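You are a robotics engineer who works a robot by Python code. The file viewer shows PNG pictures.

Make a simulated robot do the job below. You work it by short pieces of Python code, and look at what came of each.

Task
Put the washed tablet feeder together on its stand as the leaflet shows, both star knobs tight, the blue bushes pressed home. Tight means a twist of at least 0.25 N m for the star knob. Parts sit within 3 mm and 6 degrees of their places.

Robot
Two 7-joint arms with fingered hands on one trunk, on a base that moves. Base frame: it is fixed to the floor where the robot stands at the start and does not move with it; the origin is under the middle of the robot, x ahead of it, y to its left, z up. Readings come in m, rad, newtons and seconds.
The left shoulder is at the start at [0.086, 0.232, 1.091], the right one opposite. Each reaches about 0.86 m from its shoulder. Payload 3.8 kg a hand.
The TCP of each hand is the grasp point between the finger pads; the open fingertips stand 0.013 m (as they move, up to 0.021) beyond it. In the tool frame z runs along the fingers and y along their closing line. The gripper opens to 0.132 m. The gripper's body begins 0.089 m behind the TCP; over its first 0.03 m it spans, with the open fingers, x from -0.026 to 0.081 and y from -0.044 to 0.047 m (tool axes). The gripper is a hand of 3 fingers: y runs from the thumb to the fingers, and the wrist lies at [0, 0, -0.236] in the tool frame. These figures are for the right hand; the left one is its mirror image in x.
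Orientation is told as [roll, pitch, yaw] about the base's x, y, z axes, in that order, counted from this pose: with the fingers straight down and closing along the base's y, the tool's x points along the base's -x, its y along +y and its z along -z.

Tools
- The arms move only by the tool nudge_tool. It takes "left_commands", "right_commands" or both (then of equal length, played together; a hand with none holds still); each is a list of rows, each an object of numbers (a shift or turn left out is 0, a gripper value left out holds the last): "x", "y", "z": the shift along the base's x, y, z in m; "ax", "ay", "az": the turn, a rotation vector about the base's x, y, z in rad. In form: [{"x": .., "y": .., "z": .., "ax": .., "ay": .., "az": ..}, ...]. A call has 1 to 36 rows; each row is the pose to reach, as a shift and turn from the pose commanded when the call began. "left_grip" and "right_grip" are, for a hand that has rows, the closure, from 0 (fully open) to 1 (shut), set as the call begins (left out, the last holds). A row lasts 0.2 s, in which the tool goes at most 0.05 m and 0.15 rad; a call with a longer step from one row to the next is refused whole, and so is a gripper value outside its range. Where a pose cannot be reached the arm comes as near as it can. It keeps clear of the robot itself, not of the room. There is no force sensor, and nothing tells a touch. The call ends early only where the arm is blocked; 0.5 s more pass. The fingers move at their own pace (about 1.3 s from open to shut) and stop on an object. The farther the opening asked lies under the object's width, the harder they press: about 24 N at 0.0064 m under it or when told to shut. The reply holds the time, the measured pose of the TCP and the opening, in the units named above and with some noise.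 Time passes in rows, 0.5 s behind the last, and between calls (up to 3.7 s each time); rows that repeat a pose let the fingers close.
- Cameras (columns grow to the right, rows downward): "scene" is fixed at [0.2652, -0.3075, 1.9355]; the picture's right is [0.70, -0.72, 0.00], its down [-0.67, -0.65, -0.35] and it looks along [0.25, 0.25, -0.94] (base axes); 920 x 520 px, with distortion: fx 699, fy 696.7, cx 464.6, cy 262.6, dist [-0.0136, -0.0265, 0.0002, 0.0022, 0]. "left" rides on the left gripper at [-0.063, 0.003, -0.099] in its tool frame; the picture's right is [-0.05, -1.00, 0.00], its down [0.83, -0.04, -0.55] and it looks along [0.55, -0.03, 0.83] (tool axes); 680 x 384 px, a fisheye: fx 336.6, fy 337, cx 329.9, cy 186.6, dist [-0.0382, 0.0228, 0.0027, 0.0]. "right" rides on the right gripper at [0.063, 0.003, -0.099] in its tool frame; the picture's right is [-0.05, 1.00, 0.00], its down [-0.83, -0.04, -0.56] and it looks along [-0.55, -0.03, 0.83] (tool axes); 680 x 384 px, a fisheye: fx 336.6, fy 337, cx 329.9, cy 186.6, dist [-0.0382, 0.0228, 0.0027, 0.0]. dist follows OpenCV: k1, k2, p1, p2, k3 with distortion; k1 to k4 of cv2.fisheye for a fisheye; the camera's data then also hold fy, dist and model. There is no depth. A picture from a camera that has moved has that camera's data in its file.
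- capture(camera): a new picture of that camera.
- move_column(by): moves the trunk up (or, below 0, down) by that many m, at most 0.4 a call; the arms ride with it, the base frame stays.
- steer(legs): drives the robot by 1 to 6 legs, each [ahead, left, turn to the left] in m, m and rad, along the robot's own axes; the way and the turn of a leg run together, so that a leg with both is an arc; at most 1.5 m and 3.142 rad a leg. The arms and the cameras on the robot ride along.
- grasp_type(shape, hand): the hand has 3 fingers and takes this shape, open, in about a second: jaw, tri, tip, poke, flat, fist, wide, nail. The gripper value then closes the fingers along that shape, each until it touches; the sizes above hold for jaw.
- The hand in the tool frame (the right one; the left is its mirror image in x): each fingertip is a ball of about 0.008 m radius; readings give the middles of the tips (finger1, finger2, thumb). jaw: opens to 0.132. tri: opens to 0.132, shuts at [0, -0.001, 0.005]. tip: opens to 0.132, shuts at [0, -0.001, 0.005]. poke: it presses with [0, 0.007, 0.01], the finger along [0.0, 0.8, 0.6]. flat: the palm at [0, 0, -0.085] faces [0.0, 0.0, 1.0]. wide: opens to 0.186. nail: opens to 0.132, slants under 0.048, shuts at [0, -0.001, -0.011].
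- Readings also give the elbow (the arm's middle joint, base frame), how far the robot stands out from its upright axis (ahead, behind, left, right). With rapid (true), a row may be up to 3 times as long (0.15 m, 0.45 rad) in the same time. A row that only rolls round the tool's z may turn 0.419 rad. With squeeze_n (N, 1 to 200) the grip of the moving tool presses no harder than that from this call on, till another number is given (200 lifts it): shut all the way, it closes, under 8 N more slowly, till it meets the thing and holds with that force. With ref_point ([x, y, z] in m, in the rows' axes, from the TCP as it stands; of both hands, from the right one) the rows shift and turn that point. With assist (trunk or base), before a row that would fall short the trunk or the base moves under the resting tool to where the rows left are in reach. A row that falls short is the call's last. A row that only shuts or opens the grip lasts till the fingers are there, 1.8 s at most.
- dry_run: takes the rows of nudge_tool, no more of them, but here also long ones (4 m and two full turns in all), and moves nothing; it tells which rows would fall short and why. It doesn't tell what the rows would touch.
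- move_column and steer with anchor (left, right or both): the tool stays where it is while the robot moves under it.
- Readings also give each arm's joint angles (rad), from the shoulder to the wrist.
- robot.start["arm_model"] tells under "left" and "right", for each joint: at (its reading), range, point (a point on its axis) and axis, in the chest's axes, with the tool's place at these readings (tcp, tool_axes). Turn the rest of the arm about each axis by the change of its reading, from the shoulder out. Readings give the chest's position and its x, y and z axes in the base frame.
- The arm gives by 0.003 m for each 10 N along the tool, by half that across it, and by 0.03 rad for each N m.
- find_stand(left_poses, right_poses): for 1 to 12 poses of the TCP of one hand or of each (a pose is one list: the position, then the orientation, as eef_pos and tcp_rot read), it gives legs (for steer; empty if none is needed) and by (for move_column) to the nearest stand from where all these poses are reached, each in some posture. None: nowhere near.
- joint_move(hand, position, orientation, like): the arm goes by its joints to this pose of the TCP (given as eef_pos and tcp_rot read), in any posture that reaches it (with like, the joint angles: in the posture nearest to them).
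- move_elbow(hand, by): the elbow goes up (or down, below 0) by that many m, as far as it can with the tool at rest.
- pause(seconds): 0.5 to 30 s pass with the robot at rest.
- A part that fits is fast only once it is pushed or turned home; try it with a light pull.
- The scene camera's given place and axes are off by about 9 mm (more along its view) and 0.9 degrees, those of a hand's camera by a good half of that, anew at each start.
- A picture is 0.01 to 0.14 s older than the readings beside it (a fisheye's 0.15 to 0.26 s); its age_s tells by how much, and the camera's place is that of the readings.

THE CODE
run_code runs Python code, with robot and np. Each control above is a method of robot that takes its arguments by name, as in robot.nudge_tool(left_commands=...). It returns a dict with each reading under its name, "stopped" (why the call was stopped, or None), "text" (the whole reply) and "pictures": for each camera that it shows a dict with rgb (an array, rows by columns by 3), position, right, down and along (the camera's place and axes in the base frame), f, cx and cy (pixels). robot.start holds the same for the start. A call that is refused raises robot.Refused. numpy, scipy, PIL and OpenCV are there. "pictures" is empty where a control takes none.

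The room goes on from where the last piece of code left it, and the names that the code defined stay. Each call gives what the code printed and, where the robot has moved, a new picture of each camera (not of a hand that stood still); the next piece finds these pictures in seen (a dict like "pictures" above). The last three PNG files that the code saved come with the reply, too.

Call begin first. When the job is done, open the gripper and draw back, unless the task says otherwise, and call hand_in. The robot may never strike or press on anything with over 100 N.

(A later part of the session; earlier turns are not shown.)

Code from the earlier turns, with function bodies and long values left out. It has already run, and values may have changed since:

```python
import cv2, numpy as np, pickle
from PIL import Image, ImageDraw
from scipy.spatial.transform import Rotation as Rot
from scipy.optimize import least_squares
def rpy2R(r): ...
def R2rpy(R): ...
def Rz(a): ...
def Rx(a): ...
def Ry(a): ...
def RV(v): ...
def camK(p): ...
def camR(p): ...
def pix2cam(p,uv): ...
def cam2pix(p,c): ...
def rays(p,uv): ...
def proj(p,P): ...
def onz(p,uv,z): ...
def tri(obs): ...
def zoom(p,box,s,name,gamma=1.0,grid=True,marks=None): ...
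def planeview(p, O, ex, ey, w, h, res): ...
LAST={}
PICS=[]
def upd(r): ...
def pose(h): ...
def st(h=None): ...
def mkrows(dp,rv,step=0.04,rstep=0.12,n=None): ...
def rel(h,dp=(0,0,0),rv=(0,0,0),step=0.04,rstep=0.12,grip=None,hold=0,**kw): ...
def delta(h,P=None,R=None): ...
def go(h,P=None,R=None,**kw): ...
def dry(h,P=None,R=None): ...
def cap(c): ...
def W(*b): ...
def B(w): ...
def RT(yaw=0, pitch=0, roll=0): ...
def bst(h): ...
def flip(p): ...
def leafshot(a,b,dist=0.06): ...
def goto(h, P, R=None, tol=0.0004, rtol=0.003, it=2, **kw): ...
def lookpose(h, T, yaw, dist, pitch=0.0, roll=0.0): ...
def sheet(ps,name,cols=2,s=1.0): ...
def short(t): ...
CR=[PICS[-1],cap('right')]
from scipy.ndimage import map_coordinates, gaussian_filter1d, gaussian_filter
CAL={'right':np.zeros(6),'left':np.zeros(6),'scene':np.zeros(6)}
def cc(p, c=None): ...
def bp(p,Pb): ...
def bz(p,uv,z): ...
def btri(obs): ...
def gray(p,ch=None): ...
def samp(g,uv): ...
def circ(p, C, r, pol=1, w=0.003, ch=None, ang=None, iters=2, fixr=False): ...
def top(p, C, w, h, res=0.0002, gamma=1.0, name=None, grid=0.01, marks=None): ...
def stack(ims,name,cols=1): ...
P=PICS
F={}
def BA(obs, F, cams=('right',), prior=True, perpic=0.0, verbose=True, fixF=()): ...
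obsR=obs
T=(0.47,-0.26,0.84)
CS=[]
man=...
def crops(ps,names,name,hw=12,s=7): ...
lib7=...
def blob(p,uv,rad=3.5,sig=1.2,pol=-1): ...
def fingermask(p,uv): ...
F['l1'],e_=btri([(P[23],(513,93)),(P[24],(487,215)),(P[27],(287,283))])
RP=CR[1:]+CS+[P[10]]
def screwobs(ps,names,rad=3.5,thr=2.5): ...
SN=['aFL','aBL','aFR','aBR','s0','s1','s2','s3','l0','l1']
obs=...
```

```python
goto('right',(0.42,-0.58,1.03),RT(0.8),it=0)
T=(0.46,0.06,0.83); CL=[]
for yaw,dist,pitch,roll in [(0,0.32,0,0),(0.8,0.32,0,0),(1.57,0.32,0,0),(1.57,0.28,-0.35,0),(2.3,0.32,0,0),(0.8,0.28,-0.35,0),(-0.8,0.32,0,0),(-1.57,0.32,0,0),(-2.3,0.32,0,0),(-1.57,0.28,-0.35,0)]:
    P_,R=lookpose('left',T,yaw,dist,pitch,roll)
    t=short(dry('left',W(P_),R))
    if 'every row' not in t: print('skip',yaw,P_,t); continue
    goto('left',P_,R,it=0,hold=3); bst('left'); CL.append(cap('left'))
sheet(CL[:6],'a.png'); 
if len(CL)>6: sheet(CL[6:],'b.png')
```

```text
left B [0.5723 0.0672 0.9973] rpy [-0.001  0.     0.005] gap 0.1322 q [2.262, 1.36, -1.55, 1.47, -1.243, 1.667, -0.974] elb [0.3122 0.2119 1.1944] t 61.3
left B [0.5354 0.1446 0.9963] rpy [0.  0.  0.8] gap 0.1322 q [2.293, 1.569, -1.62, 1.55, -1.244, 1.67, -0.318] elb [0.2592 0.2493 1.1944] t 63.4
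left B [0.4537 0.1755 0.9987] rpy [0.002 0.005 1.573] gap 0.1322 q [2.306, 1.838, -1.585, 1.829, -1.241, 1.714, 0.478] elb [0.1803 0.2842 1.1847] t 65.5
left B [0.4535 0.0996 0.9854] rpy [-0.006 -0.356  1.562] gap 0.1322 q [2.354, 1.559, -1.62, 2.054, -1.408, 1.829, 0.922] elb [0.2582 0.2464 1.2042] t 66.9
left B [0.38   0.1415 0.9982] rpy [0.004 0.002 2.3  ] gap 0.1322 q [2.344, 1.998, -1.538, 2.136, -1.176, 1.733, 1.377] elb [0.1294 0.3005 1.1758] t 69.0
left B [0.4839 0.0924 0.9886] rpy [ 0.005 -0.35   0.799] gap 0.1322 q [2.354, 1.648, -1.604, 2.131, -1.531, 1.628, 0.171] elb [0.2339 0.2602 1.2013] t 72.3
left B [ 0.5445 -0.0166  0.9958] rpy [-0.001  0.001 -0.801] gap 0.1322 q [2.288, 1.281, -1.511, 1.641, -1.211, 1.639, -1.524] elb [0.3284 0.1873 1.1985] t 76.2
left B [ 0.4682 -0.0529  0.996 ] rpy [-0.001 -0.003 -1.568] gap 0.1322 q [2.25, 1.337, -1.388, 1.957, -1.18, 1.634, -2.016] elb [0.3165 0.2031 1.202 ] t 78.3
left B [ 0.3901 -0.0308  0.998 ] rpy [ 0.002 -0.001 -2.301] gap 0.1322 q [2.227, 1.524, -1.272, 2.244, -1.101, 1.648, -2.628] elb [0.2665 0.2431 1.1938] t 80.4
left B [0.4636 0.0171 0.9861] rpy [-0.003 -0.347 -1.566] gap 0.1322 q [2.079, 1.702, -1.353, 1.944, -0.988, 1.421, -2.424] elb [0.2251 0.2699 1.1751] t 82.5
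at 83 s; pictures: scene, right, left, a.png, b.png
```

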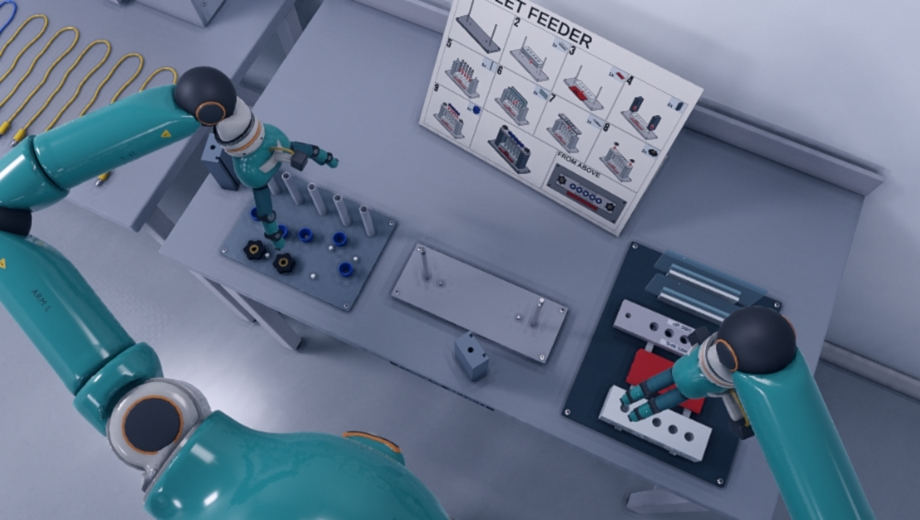

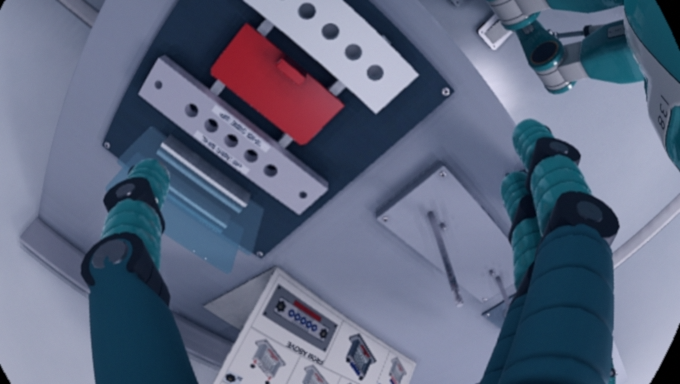

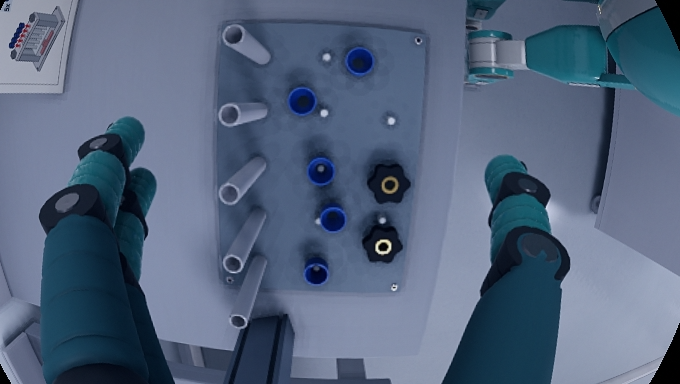

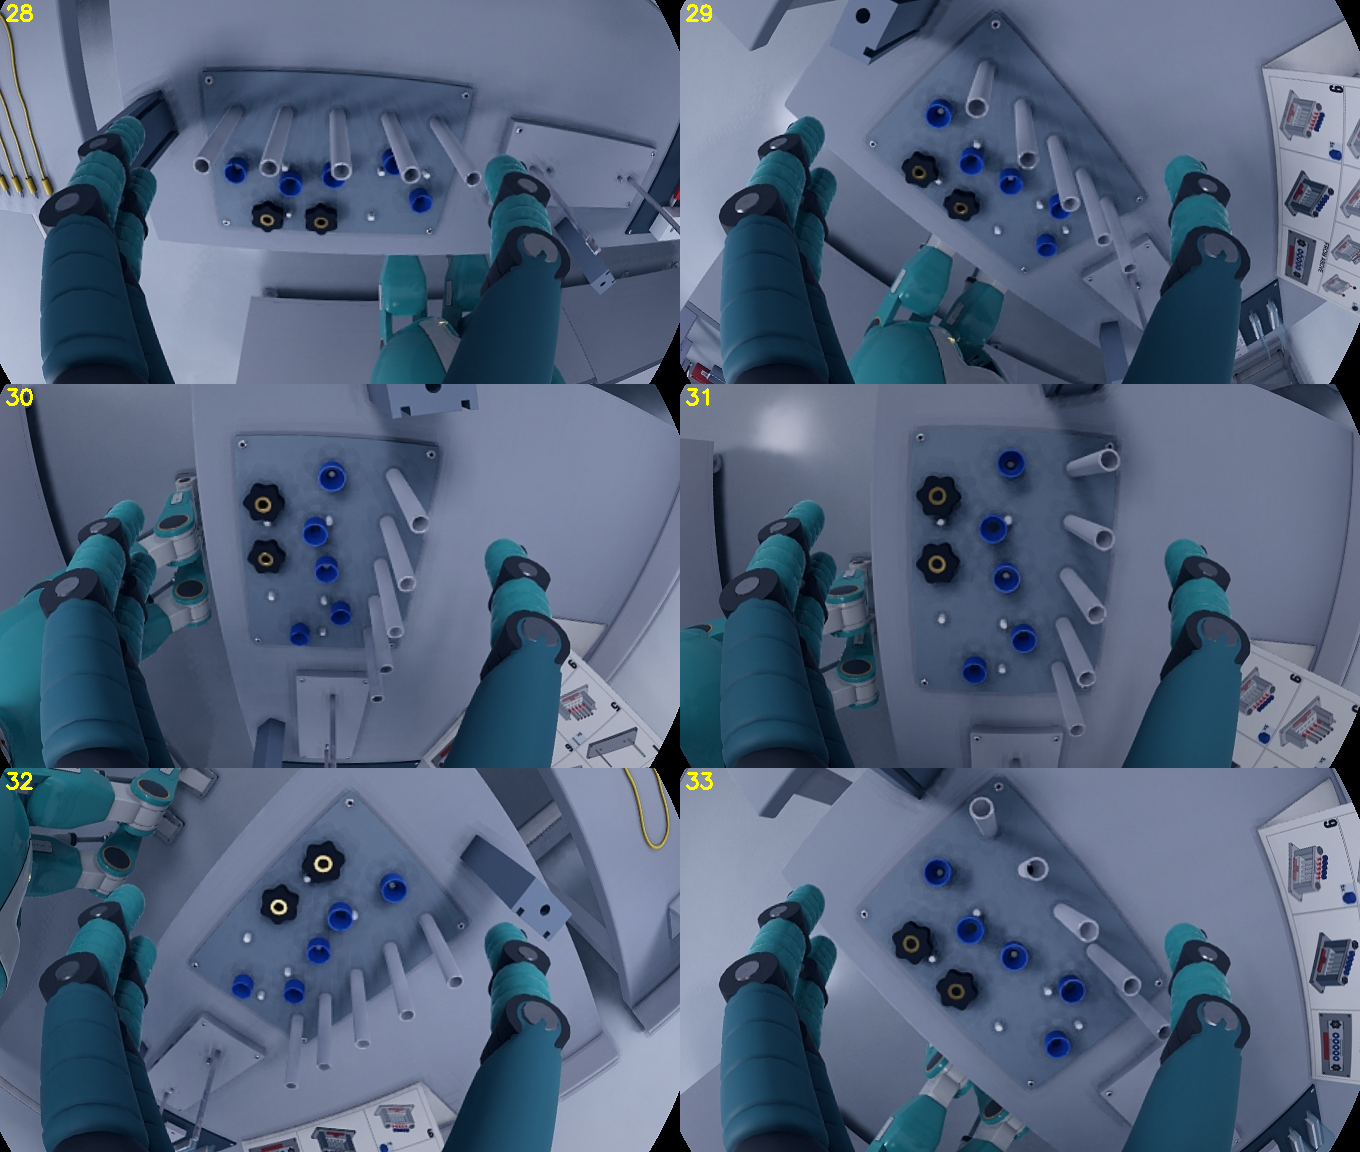

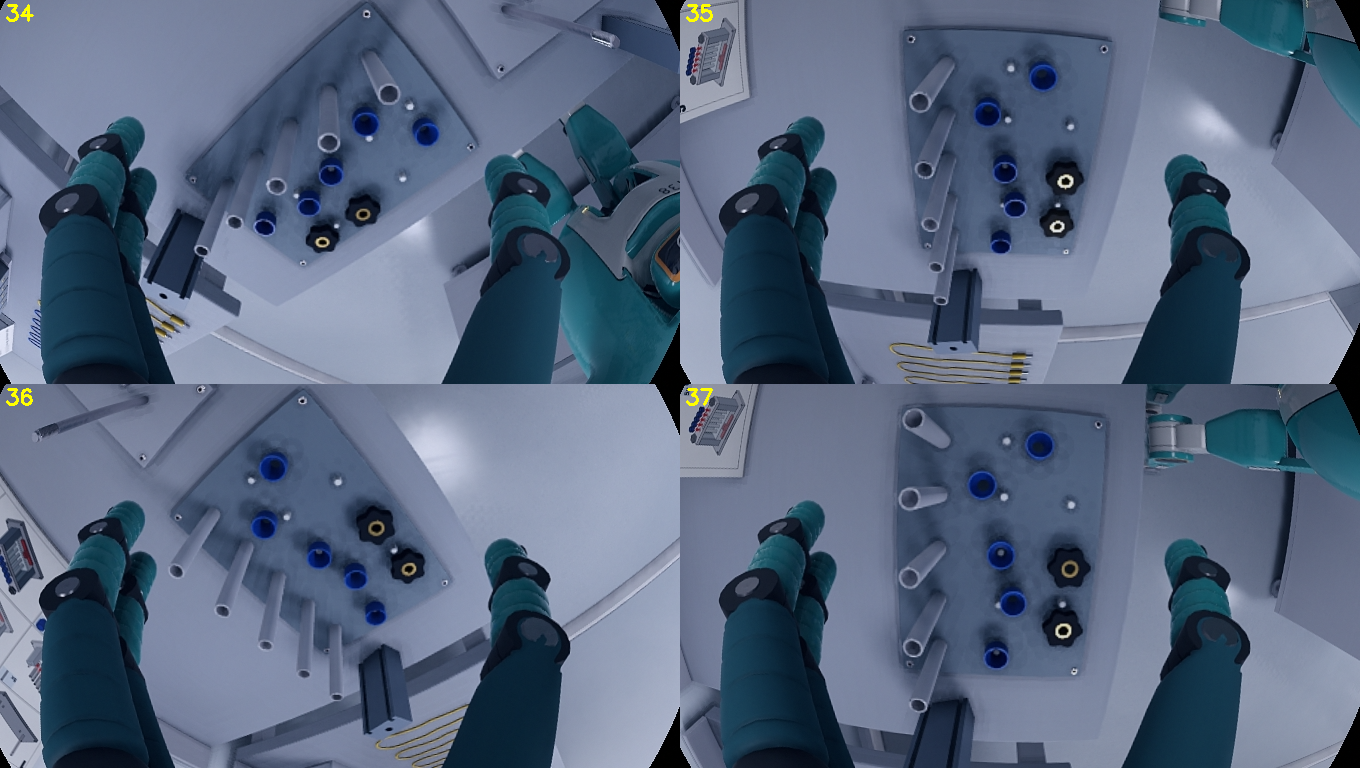

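```python
man={28:dict(l0=(429.5,230.5),l1=(466,95.5),l2=(226,222),l3=(208.5,80),k0=(320.5,222),k1=(266.5,219.5),u0=(471.5,179.5),u4=(202,164)),
29:dict(l0=(344,268.5),l1=(460,199),l2=(193,144),l3=(315.5,24),k0=(281,208.5),k1=(238.5,173),u0=(450,267.5),u4=(298,106.5),hB=(182.5,15.5)),
30:dict(l0=(257.5,255),l2=(242.5,59.5),l3=(430.5,70),k0=(266,175),k1=(263,120),u0=(377,313),u4=(420,140)),
31:dict(l0=(244,297),l2=(240.5,53),k0=(257,179.5),k1=(257.5,111.5),u0=(397,344),u4=(428,76)),
32:dict(l0=(195,197),l2=(349,34),l3=(461,157.5),k0=(278.5,139),k1=(323,95),u4=(454.5,212.5),hB=(544.5,141.5)),
33:dict(l0=(351,315),l2=(184,145.5),l3=(318,18),k0=(276,223),k1=(231,175.5),u4=(300.5,41)),
34:dict(l0=(470.5,147),l1=(366.5,14),l3=(193,180),k0=(362.5,213.5),k1=(322,242),u0=(388.5,93.5),u4=(202,250.5),hB=(164,295.5)),
35:dict(l0=(424.5,48.5),l1=(231,39),l2=(386,252),k0=(385.5,181.5),k1=(377,226.5),u0=(239.5,102),u4=(261,299),hB=(272.5,348.5)),
36:dict(l0=(302.5,16.5),l1=(177.5,133.5),l2=(445,198),k0=(376,144),k1=(409,184.5),u0=(177,186),u4=(336,312),hB=(389.5,344.5)),
37:dict(l0=(418,40.5),l2=(394,287),l3=(229.5,280),k0=(389.5,185),k1=(383,246.5),u0=(233.5,35.5),u4=(238.5,321))}
FL={}
for n in ['l0','l1','l2','l3','k0','k1','u0','u4','hB']:
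    FL[n],e_=btri([(P[i],d[n]) for i,d in man.items() if n in d]); print(n,FL[n],e_)
obs=[(P[i],n,uv,1) for i,d in man.items() for n,uv in d.items()]
s=BA(obs,FL,cams=('left',),perpic=0.0007)
for n in FL: print(n,FL[n])
```

```text
l0 [ 0.378  -0.0717  0.7976] [2.06, 3.53, 3.96, 5.18, 5.9, 2.9, 4.95, 6.62, 8.61, 7.85]
l1 [ 0.553  -0.071   0.8021] [2.9, 4.52, 3.18, 4.38, 5.28]
l2 [0.3789 0.1733 0.8   ] [2.93, 3.46, 5.02, 5.6, 8.0, 4.59, 5.64, 4.93, 5.85]
l3 [0.5506 0.1736 0.8   ] [3.52, 3.63, 5.67, 5.82, 5.34, 4.88, 7.06]
k0 [0.4002 0.061  0.8149] [3.16, 3.71, 5.02, 6.22, 8.05, 4.75, 5.81, 6.06, 6.72, 6.84]
k1 [0.4001 0.1203 0.8149] [3.05, 4.43, 5.84, 6.35, 8.26, 4.73, 5.43, 6.09, 5.62, 6.35]
u0 [ 0.5183 -0.0468  0.9008] [4.52, 3.99, 5.83, 6.51, 6.83, 9.1, 6.59, 9.51]
u4 [0.5186 0.1477 0.9001] [5.06, 5.77, 7.22, 8.44, 7.37, 9.32, 5.54, 5.6, 5.58, 6.71]
hB [0.5142 0.237  0.9052] [11.57, 6.4, 2.37, 3.94, 1.84]
left CAL mm/mrad [ 4.0548  0.9936 -2.7625 -7.5266  4.6994  1.186 ]
 pic 28 n 8 mean [-0.01 -0.03] rms 0.26 [ 0.39  0.14  0.15 -0.76 -4.16 -2.49]
 pic 29 n 9 mean [0.04 0.04] rms 0.34 [-1.37  0.09  1.33  0.24  1.24  0.07]
 pic 30 n 7 mean [ 0.04 -0.  ] rms 0.27 [-1.32 -0.7  -0.84 -2.52  3.17 -0.2 ]
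 pic 31 n 6 mean [0.02 0.01] rms 0.24 [-0.09  1.   -0.49  0.38  0.67 -0.14]
 pic 32 n 7 mean [ 0.01 -0.  ] rms 0.19 [ 0.69  0.2   0.97  0.15 -0.19  1.55]
 pic 33 n 6 mean [-0.02 -0.  ] rms 0.21 [ 1.25 -0.95 -0.4  -0.66 -3.91  1.98]
 pic 34 n 8 mean [-0.01  0.  ] rms 0.35 [-0.16  0.16 -1.6   0.84  2.33 -3.99]
 pic 35 n 8 mean [0.   0.02] rms 0.34 [ 0.96 -0.21 -0.01  0.67 -0.9  -1.66]
 pic 36 n 8 mean [ 0.02 -0.04] rms 0.3 [ 0.03  0.17  0.04  2.49 -1.47  3.23]
 pic 37 n 7 mean [0.01 0.  ] rms 0.15 [-0.61  0.07  0.76 -0.95  2.14  1.09]
l0 [ 0.3796 -0.072   0.8054]
l1 [ 0.5503 -0.0721  0.807 ]
l2 [0.3801 0.1713 0.8065]
l3 [0.5504 0.1713 0.8068]
k0 [0.4009 0.0595 0.8214]
k1 [0.4007 0.1183 0.8213]
u0 [ 0.5178 -0.0475  0.9057]
u4 [0.5181 0.1465 0.9052]
hB [0.5114 0.2361 0.9109]
at 83 s; pictures: none, as the robot has not moved
```

```python
def leftobs(p,FL):
    ob=[]
    for n in ['k0','k1']:
        c=circ(p,FL[n],0.0042,w=0.003,ch=(1,0,0))
        if c is not None and c[2]<0.25 and not fingermask(p,bp(p,FL[n])[0]): ob.append((p,n,bp(p,c[0])[0],1))
    for n in ['u0','u1','u2','u3','u4']:
        c=circ(p,FL[n],0.0047,w=0.003)
        if c is not None and c[2]<0.25 and not fingermask(p,bp(p,FL[n])[0]): ob.append((p,n,bp(p,c[0])[0],1))
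    return ob
for i in (1,2,3): FL['u%d'%i]=FL['u0']+(FL['u4']-FL['u0'])*i/4
P0,R_=lookpose('left',(0.46,0.06,0.83),1.57,0.28,-0.35)
goto('left',P0,R_); BK=[cap('left')]
for dp,rv in [((.02,0,0),(0,0,0)),((-.02,0,0),(0,0,0)),((0,.02,0),(0,0,0)),((0,-.02,0),(0,0,0)),((0,0,.02),(0,0,0)),((0,0,-.015),(0,0,0)),((0,0,0),(0,0,.1)),((0,0,0),(0,0,-.1))]:
    rows=mkrows(W(dp),rv,n=1)*2+mkrows((0,0,0),(0,0,0),n=1)*4
    upd(robot.nudge_tool(left_commands=rows)); BK.append(cap('left'))
for p in BK:
    out=[]
    for n,r0,ch in [('k0',0.0042,(1,0,0)),('k1',0.0042,(1,0,0)),('u3',0.0047,None),('u2',0.0047,None)]:
        c=circ(p,FL[n],r0,ch=ch); out.append(np.r_[(c[0]-FL[n])[:2]*1000].round(2))
    print(p['id'],B(p['tcp']),p['q'],*out)
```

```text
38 [0.4547 0.1016 0.9866] [2.204, 1.559, -1.435, 2.049, -1.428, 1.885, 0.93] [1.07 1.6 ] [1.28 1.27] [1.2  0.98] [1.27 0.37]
39 [0.4541 0.1034 0.9876] [2.192, 1.56, -1.419, 2.047, -1.429, 1.892, 0.929] [0.42 0.46] [0.66 0.3 ] [0.99 0.55] [ 1.07 -0.02]
40 [0.455  0.1016 0.9882] [2.217, 1.559, -1.449, 2.049, -1.426, 1.881, 0.93] [-0.79  0.01] [-0.52 -0.17] [-0.4   0.11] [-0.46 -0.5 ]
41 [0.4552 0.1007 0.9876] [2.204, 1.555, -1.433, 2.047, -1.426, 1.888, 0.934] [-0.21 -1.07] [-0.01 -1.13] [ 0.72 -1.09] [ 0.94 -1.58]
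42 [0.4569 0.1008 0.986 ] [2.19, 1.555, -1.421, 2.047, -1.431, 1.888, 0.932] [-0.82  0.86] [-0.7   0.88] [-0.18  0.86] [0.02 0.46]
43 [0.456  0.1024 0.9883] [2.227, 1.559, -1.457, 2.044, -1.424, 1.881, 0.927] [-0.35 -0.16] [-0.4  -0.08] [ 0.2  -0.08] [ 0.46 -0.66]
44 [0.4553 0.103  0.988 ] [2.22, 1.56, -1.445, 2.047, -1.424, 1.885, 0.929] [-0.99  1.03] [-0.82  0.89] [-0.85  1.19] [-0.82  1.01]
45 [0.4543 0.0982 0.9872] [2.211, 1.555, -1.436, 2.051, -1.426, 1.887, 0.934] [-1.35 -0.54] [-1.05 -0.61] [-0.1  -0.61] [-0.11 -1.35]
46 [0.4542 0.0985 0.9874] [2.203, 1.555, -1.424, 2.051, -1.426, 1.892, 0.935] [-1.2  -0.54] [-0.6  -0.58] [ 0.06 -0.84] [ 0.07 -1.48]
at 100 s; pictures: scene, left
```

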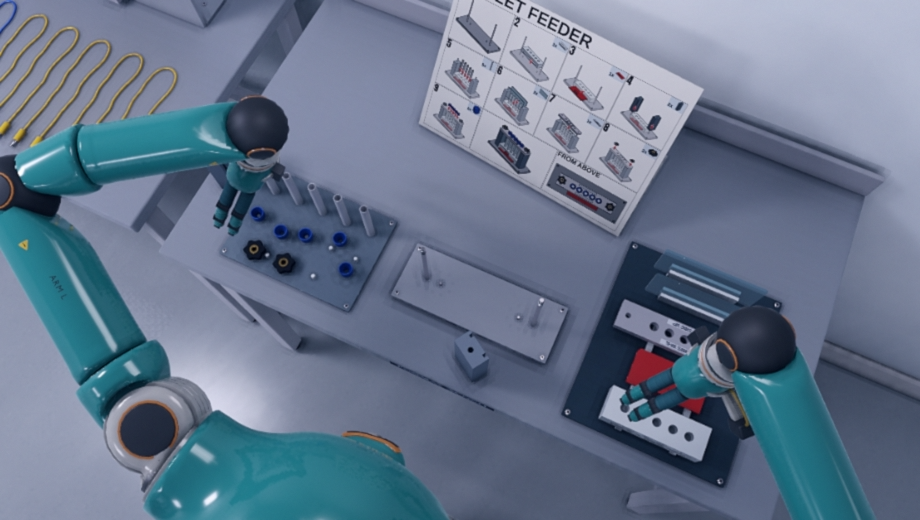

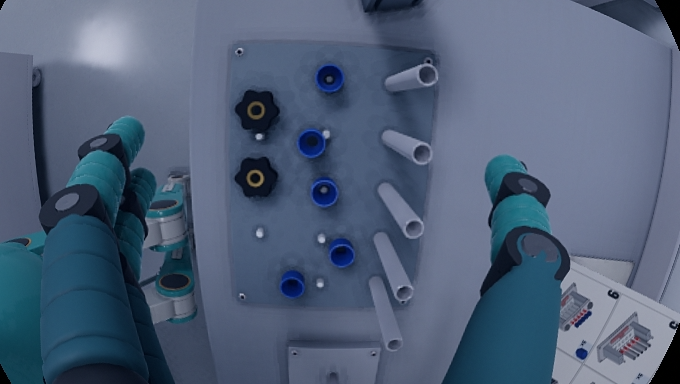

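```python
def appar(p):
    out=[]
    for n,r0,ch in [('k0',0.0042,(1,0,0)),('k1',0.0042,(1,0,0)),('u3',0.0047,None),('u2',0.0047,None)]:
        c=circ(p,FL[n],r0,ch=ch); out.append((c[0]-FL[n])[:2]*1000)
    return np.array(out)
p=BK[-1]; r0=B(p['tcp'])*1000; a0=appar(p); cmd=np.zeros(3)
for d in [(1,0,0)]*4+[(-1,0,0)]*4+[(0,1,0)]*4+[(0,-1,0)]*4:
    rel('left',W(np.array(d)*0.001),hold=1); cmd+=d
    p=cap('left'); rd=B(p['tcp'])*1000-r0; a=appar(p)-a0
    print(cmd,'read',rd.round(1),'true(knob)',(rd[:2]-a[:2].mean(0)).round(2),'true(tube)',(rd[:2]-a[2:].mean(0)).round(2),p['q'],LAST['left_tcp_rot'])
```

```text
[1. 0. 0.] read [ 1.6  1.3 -0.3] true(knob) [ 0.42 -0.5 ] true(tube) [ 0.61 -0.86] [2.201, 1.555, -1.424, 2.047, -1.428, 1.89, 0.934] [-0.009, -0.353, 1.91]
[2. 0. 0.] read [ 3.8  1.4 -0.2] true(knob) [2.13 1.74] true(tube) [2.3  1.42] [2.201, 1.55, -1.424, 2.042, -1.429, 1.89, 0.932] [-0.009, -0.353, 1.91]
[3. 0. 0.] read [4.1 1.8 1.3] true(knob) [ 2.79 -0.1 ] true(tube) [ 3.13 -0.46] [2.199, 1.55, -1.424, 2.039, -1.431, 1.89, 0.929] [-0.009, -0.353, 1.91]
[4. 0. 0.] read [ 4.4  3.  -0.8] true(knob) [2.94 1.28] true(tube) [3.44 1.04] [2.199, 1.55, -1.424, 2.035, -1.433, 1.89, 0.927] [-0.009, -0.353, 1.91]
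[3. 0. 0.] read [3.5 2.7 0.7] true(knob) [3.36 1.85] true(tube) [3.72 1.38] [2.199, 1.553, -1.424, 2.04, -1.433, 1.89, 0.927] [-0.009, -0.353, 1.91]
[2. 0. 0.] read [2.6 2.6 0.5] true(knob) [2.78 3.17] true(tube) [3.65 2.86] [2.199, 1.553, -1.424, 2.044, -1.431, 1.89, 0.93] [-0.009, -0.353, 1.91]
[1. 0. 0.] read [2.2 1.9 0.8] true(knob) [0.83 2.3 ] true(tube) [0.59 2.  ] [2.244, 1.559, -1.475, 2.046, -1.422, 1.876, 0.929] [-0.009, -0.353, 1.91]
[0. 0. 0.] read [0.2 3.1 0.3] true(knob) [0.42 1.62] true(tube) [0.69 1.1 ] [2.243, 1.562, -1.473, 2.051, -1.422, 1.876, 0.929] [-0.009, -0.353, 1.91]
[0. 1. 0.] read [-0.1  3.7  0.3] true(knob) [-1.14  2.79] true(tube) [-1.1   2.53] [2.243, 1.564, -1.473, 2.051, -1.422, 1.876, 0.929] [-0.009, -0.353, 1.91]
[0. 2. 0.] read [0.2 4.2 0.2] true(knob) [-0.43  2.86] true(tube) [-0.02  2.97] [2.243, 1.567, -1.473, 2.053, -1.422, 1.876, 0.927] [-0.009, -0.353, 1.91]
[0. 3. 0.] read [ 0.   6.7 -0.4] true(knob) [-0.99  5.85] true(tube) [-1.03  5.32] [2.241, 1.569, -1.473, 2.049, -1.426, 1.876, 0.922] [-0.009, -0.353, 1.91]
[0. 4. 0.] read [ 0.4  7.6 -0.3] true(knob) [-0.48  6.99] true(tube) [0.01 6.75] [2.239, 1.573, -1.471, 2.049, -1.428, 1.876, 0.916] [-0.009, -0.353, 1.91]
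[0. 3. 0.] read [-0.   6.3  0.3] true(knob) [1.05 5.97] true(tube) [0.9  5.86] [2.239, 1.569, -1.471, 2.049, -1.426, 1.876, 0.918] [-0.009, -0.353, 1.91]
[0. 2. 0.] read [ 0.2  5.  -0.6] true(knob) [-1.03  5.12] true(tube) [-0.52  4.95] [2.239, 1.566, -1.471, 2.047, -1.426, 1.878, 0.922] [-0.009, -0.353, 1.91]
[0. 1. 0.] read [ 1.2  4.2 -0.6] true(knob) [1.   4.88] true(tube) [1.2  4.59] [2.239, 1.564, -1.47, 2.049, -1.424, 1.878, 0.925] [-0.009, -0.353, 1.91]
[0. 0. 0.] read [ 1.5  3.6 -0.4] true(knob) [1.03 2.45] true(tube) [1.02 2.16] [2.239, 1.562, -1.47, 2.049, -1.424, 1.878, 0.927] [-0.009, -0.353, 1.91]
at 109 s; pictures: scene
```

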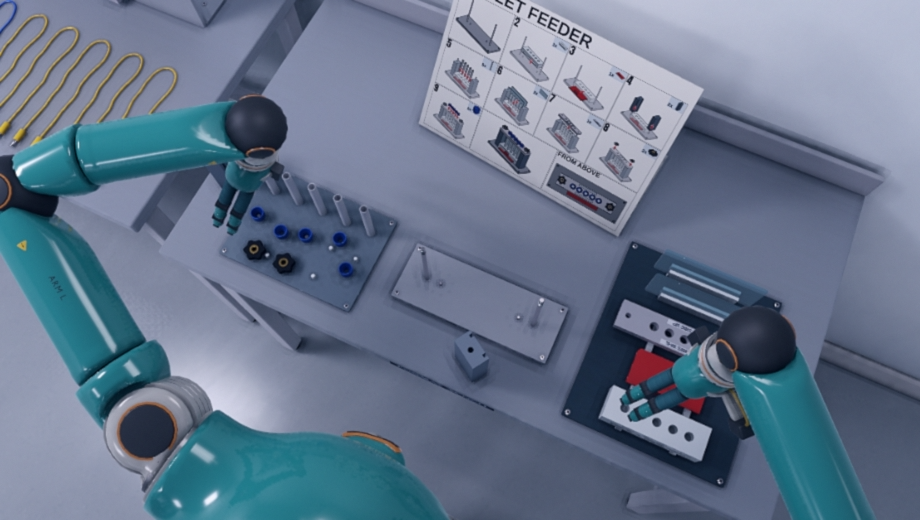

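```python
def rep(tag):
    p=cap('left'); rd=B(p['tcp'])*1000-r0; a=appar(p)-a0
    print(tag,'t',LAST['time'],'age',p['age_s'],'read',rd.round(1),'cam',(B(p['position'])*1000).round(1),'true',(rd[:2]-a[:2].mean(0)).round(2),(rd[:2]-a[2:].mean(0)).round(2),LAST['robot x, y, heading'],LAST['chest position'],p['q'])
rep('now')
for d in [(1,0,0),(1,0,0),(0,1,0),(0,0,0)]:
    rel('left',W(np.array(d)*0.001),hold=1); rep(str(d))
    rep('  again')
    for i in range(3):
        upd(robot.pause(seconds=0.7)); rep('  pause')
```

```text
now t 109.1 age 0.201 read [ 1.5  3.6 -0.4] cam [ 450.9  125.8 1101.6] true [1.02 2.44] [1.01 2.17] [0.099, -0.2306, 0.339] [0.1358, -0.214, 1.0756] [2.239, 1.562, -1.47, 2.049, -1.424, 1.878, 0.927]
(1, 0, 0) t 109.6 age 0.199 read [ 1.7  4.6 -0.3] cam [ 451.4  127.2 1102.3] true [0.62 2.29] [0.28 2.23] [0.0989, -0.2306, 0.339] [0.1358, -0.2139, 1.0756] [2.239, 1.562, -1.47, 2.046, -1.424, 1.878, 0.925]
  again t 109.6 age 0.199 read [ 1.7  4.6 -0.3] cam [ 451.4  127.2 1102.3] true [0.63 2.3 ] [0.29 2.23] [0.0989, -0.2306, 0.339] [0.1358, -0.2139, 1.0756] [2.239, 1.562, -1.47, 2.046, -1.424, 1.878, 0.925]
  pause t 110.3 age 0.198 read [ 1.7  4.5 -0.4] cam [ 451.5  127.1 1102.2] true [1.47 2.62] [1.11 2.63] [0.099, -0.2306, 0.339] [0.1358, -0.214, 1.0756] [2.239, 1.562, -1.47, 2.046, -1.424, 1.878, 0.925]
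  pause t 111.0 age 0.196 read [ 1.7  4.5 -0.3] cam [ 451.5  127.1 1102.3] true [1.48 2.58] [1.12 2.67] [0.099, -0.2306, 0.339] [0.1358, -0.214, 1.0756] [2.239, 1.562, -1.47, 2.046, -1.424, 1.878, 0.925]
  pause t 111.7 age 0.194 read [ 1.7  4.5 -0.3] cam [ 451.5  127.1 1102.3] true [1.47 2.63] [1.13 2.68] [0.099, -0.2306, 0.339] [0.1358, -0.214, 1.0756] [2.239, 1.562, -1.47, 2.046, -1.424, 1.878, 0.925]
(1, 0, 0) t 112.2 age 0.193 read [ 1.   3.6 -0.7] cam [ 451.8  125.3 1100.6] true [0.7  3.37] [1.25 2.83] [0.099, -0.2306, 0.339] [0.1358, -0.214, 1.0756] [2.239, 1.559, -1.47, 2.044, -1.424, 1.878, 0.927]
  again t 112.2 age 0.193 read [ 1.   3.6 -0.7] cam [ 451.8  125.3 1100.6] true [0.69 3.37] [1.25 2.83] [0.099, -0.2306, 0.339] [0.1358, -0.214, 1.0756] [2.239, 1.559, -1.47, 2.044, -1.424, 1.878, 0.927]
  pause t 112.9 age 0.191 read [ 1.   3.7 -0.7] cam [ 451.8  125.3 1100.6] true [0.73 3.27] [1.35 2.59] [0.099, -0.2306, 0.339] [0.1358, -0.214, 1.0756] [2.239, 1.559, -1.47, 2.044, -1.424, 1.878, 0.927]
  pause t 113.6 age 0.189 read [ 1.   3.7 -0.7] cam [ 451.8  125.3 1100.6] true [0.74 3.3 ] [1.33 2.65] [0.099, -0.2306, 0.339] [0.1358, -0.214, 1.0756] [2.239, 1.559, -1.47, 2.044, -1.424, 1.878, 0.927]
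  pause t 114.3 age 0.188 read [ 1.   3.7 -0.7] cam [ 451.8  125.3 1100.6] true [0.76 3.3 ] [1.32 2.65] [0.099, -0.2306, 0.339] [0.1358, -0.214, 1.0756] [2.239, 1.559, -1.47, 2.044, -1.424, 1.878, 0.927]
(0, 1, 0) t 114.8 age 0.186 read [3.1 3.3 0. ] cam [ 451.   127.3 1101.1] true [3.1  0.28] [ 3.63 -0.09] [0.099, -0.2306, 0.339] [0.1358, -0.214, 1.0756] [2.238, 1.56, -1.47, 2.042, -1.426, 1.878, 0.922]
  again t 114.8 age 0.186 read [3.1 3.3 0. ] cam [ 451.   127.3 1101.1] true [3.12 0.29] [ 3.64 -0.08] [0.099, -0.2306, 0.339] [0.1358, -0.214, 1.0756] [2.238, 1.56, -1.47, 2.042, -1.426, 1.878, 0.922]
  pause t 115.5 age 0.185 read [3.1 3.3 0. ] cam [ 451.   127.3 1101.1] true [3.74 1.31] [3.99 1.32] [0.099, -0.2306, 0.339] [0.1358, -0.214, 1.0756] [2.238, 1.56, -1.47, 2.042, -1.426, 1.878, 0.922]
  pause t 116.2 age 0.183 read [3.1 3.3 0. ] cam [ 451.   127.3 1101.1] true [3.72 1.31] [3.99 1.32] [0.099, -0.2306, 0.339] [0.1358, -0.214, 1.0756] [2.238, 1.56, -1.47, 2.042, -1.426, 1.878, 0.922]
  pause t 116.9 age 0.181 read [3.1 3.3 0. ] cam [ 451.   127.3 1101.1] true [3.77 1.3 ] [4.02 1.28] [0.099, -0.2306, 0.339] [0.1358, -0.214, 1.0756] [2.238, 1.56, -1.47, 2.042, -1.426, 1.878, 0.922]
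(0, 0, 0) t 117.4 age 0.18 read [3.1 3.3 0. ] cam [ 451.   127.3 1101.1] true [3.74 1.3 ] [4.  1.3] [0.099, -0.2306, 0.339] [0.1358, -0.214, 1.0756] [2.238, 1.56, -1.47, 2.042, -1.426, 1.878, 0.922]
  again t 117.4 age 0.18 read [3.1 3.3 0. ] cam [ 451.   127.3 1101.1] true [3.72 1.31] [4.  1.3] [0.099, -0.2306, 0.339] [0.1358, -0.214, 1.0756] [2.238, 1.56, -1.47, 2.042, -1.426, 1.878, 0.922]
  pause t 118.1 age 0.178 read [3.1 3.3 0. ] cam [ 451.   127.3 1101.1] true [3.74 1.29] [4.   1.31] [0.099, -0.2306, 0.339] [0.1358, -0.214, 1.0756] [2.238, 1.56, -1.47, 2.042, -1.426, 1.878, 0.922]
  pause t 118.8 age 0.176 read [3.1 3.3 0. ] cam [ 451.   127.3 1101.1] true [3.76 1.3 ] [4.01 1.3 ] [0.099, -0.2306, 0.339] [0.1358, -0.214, 1.0756] [2.238, 1.56, -1.47, 2.042, -1.426, 1.878, 0.922]
  pause t 119.5 age 0.175 read [3.1 3.3 0. ] cam [ 451.   127.3 1101.1] true [3.73 1.27] [4.01 1.32] [0.099, -0.2306, 0.339] [0.1358, -0.214, 1.0756] [2.238, 1.56, -1.47, 2.042, -1.426, 1.878, 0.922]
at 120 s; pictures: scene
```

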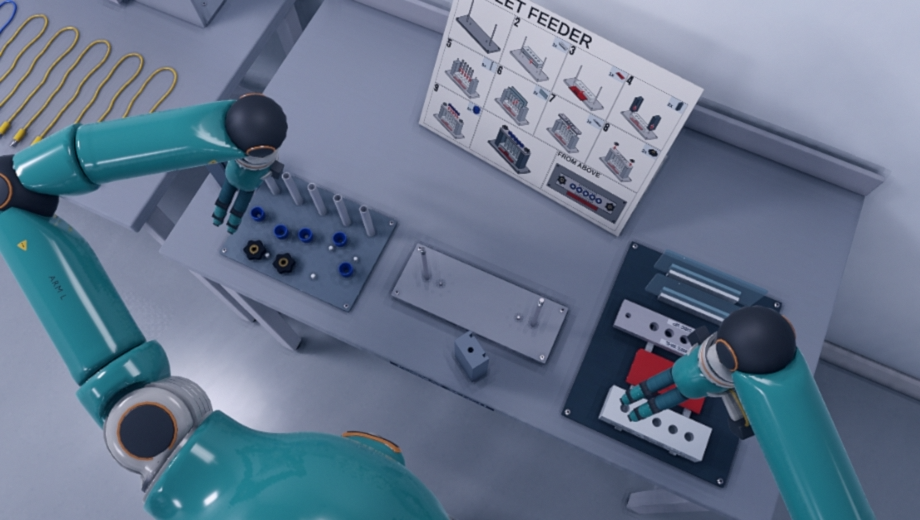

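```python
lib8=r'''
CAMT={'right':(np.array([0.063,0.003,-0.099]),None),'left':(np.array([-0.063,0.003,-0.099]),None)}
def pnp(p,obs,F,sp=0.0008,sr=0.003,sig=0.15):
    # refine pose of one picture from its observations; returns corrected picture
    X=W(np.array([F[o[1]] for o in obs])); U=np.array([o[2] for o in obs]); wt=np.array([o[3] for o in obs])[:,None]
    c0=CAL[p['cam']]
    def f(x): return np.r_[((proj(cc(p,c0+x),X)-U)*wt).ravel()/sig,x[:3]/sp,x[3:]/sr]
    s=least_squares(f,np.zeros(6),loss='soft_l1',f_scale=2,x_scale=0.001)
    q=cc(p,c0+s.x); q['dx']=s.x; q['res']=np.sqrt(np.mean((s.fun[:-6]*sig)**2)); return q
'''
open('lib8.py','w').write(lib8); exec(lib8)
# nominal camera-in-tool from the readings, averaged
for h in ['left','right']:
    ps=[p for p in PICS if p['cam']==h]
    t=np.array([p['R'].T@(p['position']-p['tcp']) for p in ps]); Rs=Rot.from_matrix(np.array([p['R'].T@camR(p) for p in ps]))
    Rm=Rs.mean(); print(h,t.mean(0),t.std(0),(Rm.inv()*Rs).as_rotvec().std(0)); print(Rm.as_matrix().T)
    CAMT[h]=(t.mean(0),Rm.as_matrix())
F.update({k:v for k,v in FL.items() if k not in F})
LPs=[p for p in PICS if p['cam']=='left']
obsL=[]
for p in LPs[:19]:
    obsL+=leftobs(p,FL)+screwobs([p],['l0','l1','l2','l3','aFL','aBL'])
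FL['aFL']=F['aFL'].copy(); FL['aBL']=F['aBL'].copy()
s=BA(obsL,FL,cams=('left',),perpic=0.0008)
```

```text
left [-0.062   0.0037 -0.0985] [0.0009 0.0011 0.0008] [0.0014 0.0009 0.0011]
[[-0.0517 -0.9987  0.0001]
 [ 0.8316 -0.0431 -0.5537]
 [ 0.553  -0.0286  0.8327]]
right [ 0.0624  0.003  -0.0988] [0.0009 0.0009 0.0007] [0.0012 0.0012 0.0013]
[[-0.052   0.9986  0.0005]
 [-0.8304 -0.043  -0.5555]
 [-0.5547 -0.0293  0.8315]]
left CAL mm/mrad [ 5.1212  1.6028 -0.9187 -6.9499  1.6095  8.8057]
 pic 28 n 12 mean [-0.01 -0.02] rms 0.13 [-0.56  0.51  0.31 -0.53 -1.71  0.55]
 pic 29 n 11 mean [-0.03 -0.01] rms 0.16 [-0.09  0.29  0.4  -0.49 -0.98 -2.53]
 pic 30 n 10 mean [0.01 0.01] rms 0.14 [-0.25  0.03 -0.28 -0.31  0.54  0.15]
 pic 31 n 13 mean [ 0.06 -0.01] rms 0.18 [-0.18  0.73  0.05  1.19  0.67 -0.57]
 pic 32 n 12 mean [0.01 0.  ] rms 0.19 [ 0.12 -0.38  0.7  -2.29  1.29  0.24]
 pic 33 n 12 mean [0.03 0.01] rms 0.15 [ 0.07 -0.76 -0.74  0.52 -0.39  1.36]
 pic 34 n 12 mean [0.03 0.03] rms 0.18 [ 0.24  0.19 -1.42  0.45  1.65 -3.89]
 pic 35 n 11 mean [0.08 0.25] rms 0.76 [ 0.27 -0.14 -0.32 -0.15  1.61  0.34]
 pic 36 n 12 mean [-0.01  0.  ] rms 0.11 [ 0.11 -0.52  0.24  0.72 -1.08  0.79]
 pic 37 n 10 mean [0.01 0.  ] rms 0.11 [-0.38  0.45 -0.11  0.31  0.96 -0.18]
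 pic 38 n 13 mean [-0.02  0.02] rms 0.11 [ 0.16  0.37  0.21 -2.13 -5.65 -1.97]
 pic 39 n 13 mean [ 0.02 -0.03] rms 0.15 [-0.77  0.53  0.01  1.17 -0.58  0.94]
 pic 40 n 13 mean [0. 0.] rms 0.11 [ 0.66 -0.03 -0.37  0.4  -0.89  0.63]
 pic 41 n 13 mean [-0.01 -0.01] rms 0.12 [-0.59 -1.24  0.11  0.17  0.51  1.85]
 pic 42 n 13 mean [-0.01 -0.01] rms 0.12 [ 0.22  0.58  0.27 -0.46 -0.01  1.23]
 pic 43 n 13 mean [-0.   -0.02] rms 0.16 [ 0.02 -0.18  0.27  0.48 -0.55  1.24]
 pic 44 n 13 mean [-0. -0.] rms 0.12 [ 0.56  1.02 -0.92 -0.15  0.43  1.33]
 pic 45 n 13 mean [-0.02  0.01] rms 0.11 [ 0.29 -0.72  0.67  0.59  1.1  -0.95]
 pic 46 n 13 mean [0.02 0.01] rms 0.11 [ 0.09 -0.93  0.52  0.1   1.25 -1.48]
at 120 s; pictures: none, as the robot has not moved
```

```python
def truetcp(q):
    # q: corrected picture; returns TCP pose implied by the camera's pose and the calibration
    h=q['cam']; t,Rc=CAMT[h]; c=CAL[h]
    Rct=Rc@RV(c[3:6]); tc=t+Rc@c[:3]
    Rt=camR(q)@Rct.T; return B(q['position']-Rt@tc),Rt
def locL(p):
    ob=leftobs(p,FL)+screwobs([p],['l0','l1','l2','l3','aFL','aBL'])
    return pnp(p,ob,FL,sr=0.0012)
F.update({k:FL[k].copy() for k in ['l2','l3']})
Fsave={k:F[k].copy() for k in ['l0','l1','aFL','aBL']}
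F.update({k:FL[k].copy() for k in Fsave})
for p in PICS[38:47]:
    q=locL(p); t,Rt=truetcp(q); print(p['id'],(t*1000).round(2),(R2rpy(Rt)*1000).round(1),round(q['res'],2))
cmd=np.zeros(3); t0=None
for d in [(0,0,0)]+[(1,0,0)]*3+[(-1,0,0)]*3+[(0,1,0)]*3+[(0,-1,0)]*3+[(0,0,-1)]*2+[(0,0,1)]*2:
    rel('left',W(np.array(d)*0.001),hold=4); cmd+=d
    p=cap('left'); q=locL(p); t,Rt=truetcp(q)
    if t0 is None: t0=t
    print(cmd,((t-t0)*1000).round(2),(R2rpy(Rt)*1000).round(1),round(q['res'],2),LAST['time'])
```

```text
38 [454.58 100.08 987.52] [  -1.5 -349.6 1908.2] 0.08
39 [455.2  101.75 987.48] [  -8.  -353.  1909.8] 0.1
40 [454.52 101.01 987.43] [  -6.5 -352.8 1909.7] 0.09
41 [454.89  99.85 987.75] [  -7.1 -353.4 1910.5] 0.11
42 [455.53 100.07 986.18] [  -6.8 -353.1 1910.3] 0.08
43 [455.66 101.45 987.06] [  -6.9 -353.1 1909.9] 0.1
44 [454.99 101.03 987.59] [  -8.1 -352.5 1910.5] 0.09
45 [455.03  99.14 986.74] [  -8.1 -353.7 1906.1] 0.09
46 [454.73  99.53 987.02] [  -8.6 -353.7 1910.2] 0.08
[0. 0. 0.] [0. 0. 0.] [ -10.2 -353.5 1910.6] 0.08 120.6
[1. 0. 0.] [1.16 0.41 0.04] [  -8.8 -354.5 1909.3] 0.16 121.7
[2. 0. 0.] [ 1.53 -0.59  0.  ] [  -9.1 -353.9 1909.7] 0.09 122.8
[3. 0. 0.] [ 2.48 -0.14  0.04] [  -8.2 -354.  1909.4] 0.1 123.9
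[2. 0. 0.] [ 2.48 -0.16  0.11] [  -8.3 -354.  1909.6] 0.09 125.0
[1. 0. 0.] [ 0.71 -0.33 -0.03] [  -9.7 -353.7 1909.8] 0.09 126.1
[0. 0. 0.] [-0.09 -0.78  0.05] [  -8.8 -354.  1909.3] 0.11 127.2
[0. 1. 0.] [-0.74  0.69  0.08] [  -8.7 -353.9 1909.7] 0.12 128.3
[0. 2. 0.] [-0.3   2.02 -0.03] [  -8.7 -353.8 1909.9] 0.1 129.4
[0. 3. 0.] [-0.84  3.1   0.01] [  -9.7 -353.2 1910. ] 0.1 130.5
[0. 2. 0.] [-0.3   2.09 -0.07] [  -8.7 -353.3 1909.7] 0.11 131.6
[0. 1. 0.] [ 0.08  0.65 -0.05] [ -10.5 -354.  1910.6] 0.15 132.7
[0. 0. 0.] [-0.24 -0.47 -0.07] [  -8.8 -353.8 1909.4] 0.11 134.2
[ 0.  0. -1.] [ 0.07  0.06 -1.12] [  -8.  -353.8 1910.2] 0.13 135.2
[ 0.  0. -2.] [ 0.42 -0.89 -2.11] [  -9.1 -354.3 1910.1] 0.12 136.3
[ 0.  0. -1.] [ 0.33 -0.86 -1.15] [  -9.4 -353.6 1910. ] 0.09 137.4
[0. 0. 0.] [-0.18 -0.04 -0.07] [  -9.7 -354.2 1911. ] 0.14 138.5
at 139 s; pictures: scene
```

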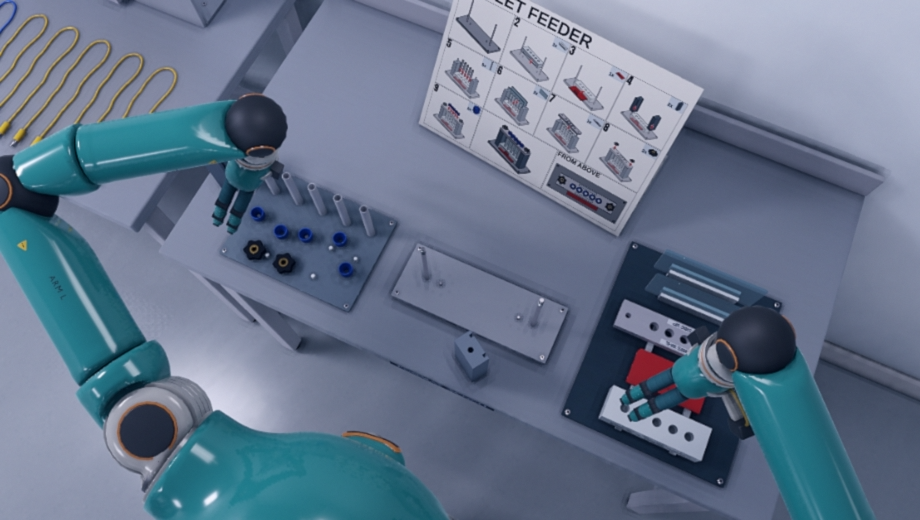

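```python
lib9=r'''
CMD={}
def sync(h,g=1.0):
    p,R=pose(h)
    if h not in CMD or g>=1: CMD[h]=[p,R]; return
    CMD[h][0]=CMD[h][0]+g*(p-CMD[h][0])
    CMD[h][1]=RV(g*Rot.from_matrix(R@CMD[h][1].T).as_rotvec())@CMD[h][1]
def err(h):
    p,R=pose(h); return B(p-CMD[h][0])*1000, B(Rot.from_matrix(R@CMD[h][1].T).as_rotvec())*1000
def cur(h): return B(CMD[h][0]),CMD[h][1].copy()
def path(h,poses,grip=None,hold=0,free=False,quiet=False,**kw):
    # poses: list of (P bench, R base), one per row
    poses=list(poses)+[poses[-1]]*hold
    r=None
    for k in range(0,len(poses),36):
        ch=poses[k:k+36]; P0,R0_=CMD[h]
        rows=[dict(zip(['x','y','z','ax','ay','az'],[float(v) for v in np.r_[W(P)-P0,Rot.from_matrix(R@R0_.T).as_rotvec()]])) for P,R in ch]
        a={h+'_commands':rows}
        if grip is not None: a[h+'_grip']=float(grip)
        a.update(kw); r=upd(robot.nudge_tool(**a))
        CMD[h]=[W(ch[-1][0]),ch[-1][1].copy()]
        if r.get('stopped'):
            print(r['text'][:400]); sync(h); return r
    e,er=err(h)
    if free:
        if np.linalg.norm(e)>4 or np.linalg.norm(er)>20: print('OFF by',e,er); sync(h)
        else: sync(h,0.2)
    if not quiet: print(h,'cmd',(B(CMD[h][0])*1000).round(1),'err',e.round(1),er.round(0),'gap',LAST[h+'_finger_gap'],'t',LAST['time'])
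    return r
def line(P0,R0_,P1,R1,step=0.04,rstep=0.12):
    rv=Rot.from_matrix(R1@R0_.T).as_rotvec(); dp=np.array(P1,float)-P0
    n=max(1,int(np.ceil(np.linalg.norm(dp)/step-1e-9)),int(np.ceil(np.linalg.norm(rv)/rstep-1e-9)))
    return [(P0+dp*(i+1)/n,RV(rv*(i+1)/n)@R0_) for i in range(n)]
def mv(h,P=None,R=None,d=None,step=0.04,rstep=0.12,hold=3,free=True,**kw):
    P0,R0_=cur(h)
    P1=P0.copy() if P is None else np.array([a if a is not None else b for a,b in zip(P,P0)],float)
    if d is not None: P1=P1+np.array(d,float)
    return path(h,line(P0,R0_,P1,R0_ if R is None else R,step,rstep),hold=hold,free=free,**kw)
def nud(h,d,step=0.003,hold=3,R=None,**kw): return mv(h,d=np.array(d,float)/1000,R=R,step=step,hold=hold,free=False,**kw)
def grip(h,g,n=3,**kw):
    return path(h,[cur(h)]*n,grip=g,**kw)
def gapv(w): return float(np.clip(1-w/0.132,0,1))
def can(h,P,R):
    t=short(dry(h,W(P),R)); 
    if 'every row' not in t: print('NOT OK',h,P,t); return False
    return True
def cc(p,c=None):
    if p.get('corr') and c is None: return p
    q=dict(p); c=CAL[p['cam']]+p.get('dc',0) if c is None else c
    src=p.get('raw',p)
    R=camR(src); q['position']=np.array(src['position'])+R@c[:3]; R=R@RV(c[3:6])
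    q['right'],q['down'],q['along']=R.T; q['corr']=True; q['raw']=src
    return q
'''
open('lib9.py','w').write(lib9); exec(lib9)
sync('left'); sync('right')
mv('left',(0.45,0.0,1.03),RT(1.57))
T=(0.47,-0.22,0.84); CLS=[]
for yaw,dist,pitch,roll in [(1.57,0.33,0,0),(2.3,0.33,0,0),(1.57,0.29,-0.35,0),(0.8,0.33,0,0),(0,0.29,-0.35,0),(-0.8,0.29,-0.35,0),(-1.57,0.3,-0.25,0)]:
    P_,R=lookpose('left',T,yaw,dist,pitch,roll)
    if not can('left',P_,R): continue
    mv('left',P_,R); CLS.append(cap('left'))
sheet(CLS,'a.png')
```

```text
left cmd [ 449.9   -0.5 1030.4] err [-0.5 -2.4  1.9] [ 1.  6. -1.] gap 0.1322 t 140.0
left cmd [ 462.9  -99.6 1015.4] err [-1.6  1.5  0.8] [ 1.  6. -1.] gap 0.1322 t 141.4
left cmd [ 385.  -135.  1015.1] err [ 1.2 -0.2 -0.4] [2. 3. 0.] gap 0.1322 t 143.5
left cmd [ 464.  -176.4 1006.8] err [-1.9  1.2 -0.9] [ 1.  1. -4.] gap 0.1322 t 145.6
left cmd [ 548.7 -128.9 1014.9] err [-0.4  0.3 -1.4] [-3. -0.  1.] gap 0.1322 t 147.9
left cmd [ 513.2 -214.4 1007. ] err [-0.4 -0.4  0.1] [ 3.  4. -4.] gap 0.1322 t 150.2
left cmd [ 504.4 -247.3 1007.1] err [ 0.4 -0.8  0.7] [ 4.  3. -0.] gap 0.1322 t 152.3
left cmd [ 476.  -283.4 1011. ] err [-0.2 -1.5 -0.9] [-3.  1. -0.] gap 0.1322 t 154.4
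at 154 s; pictures: scene, left, a.png
```

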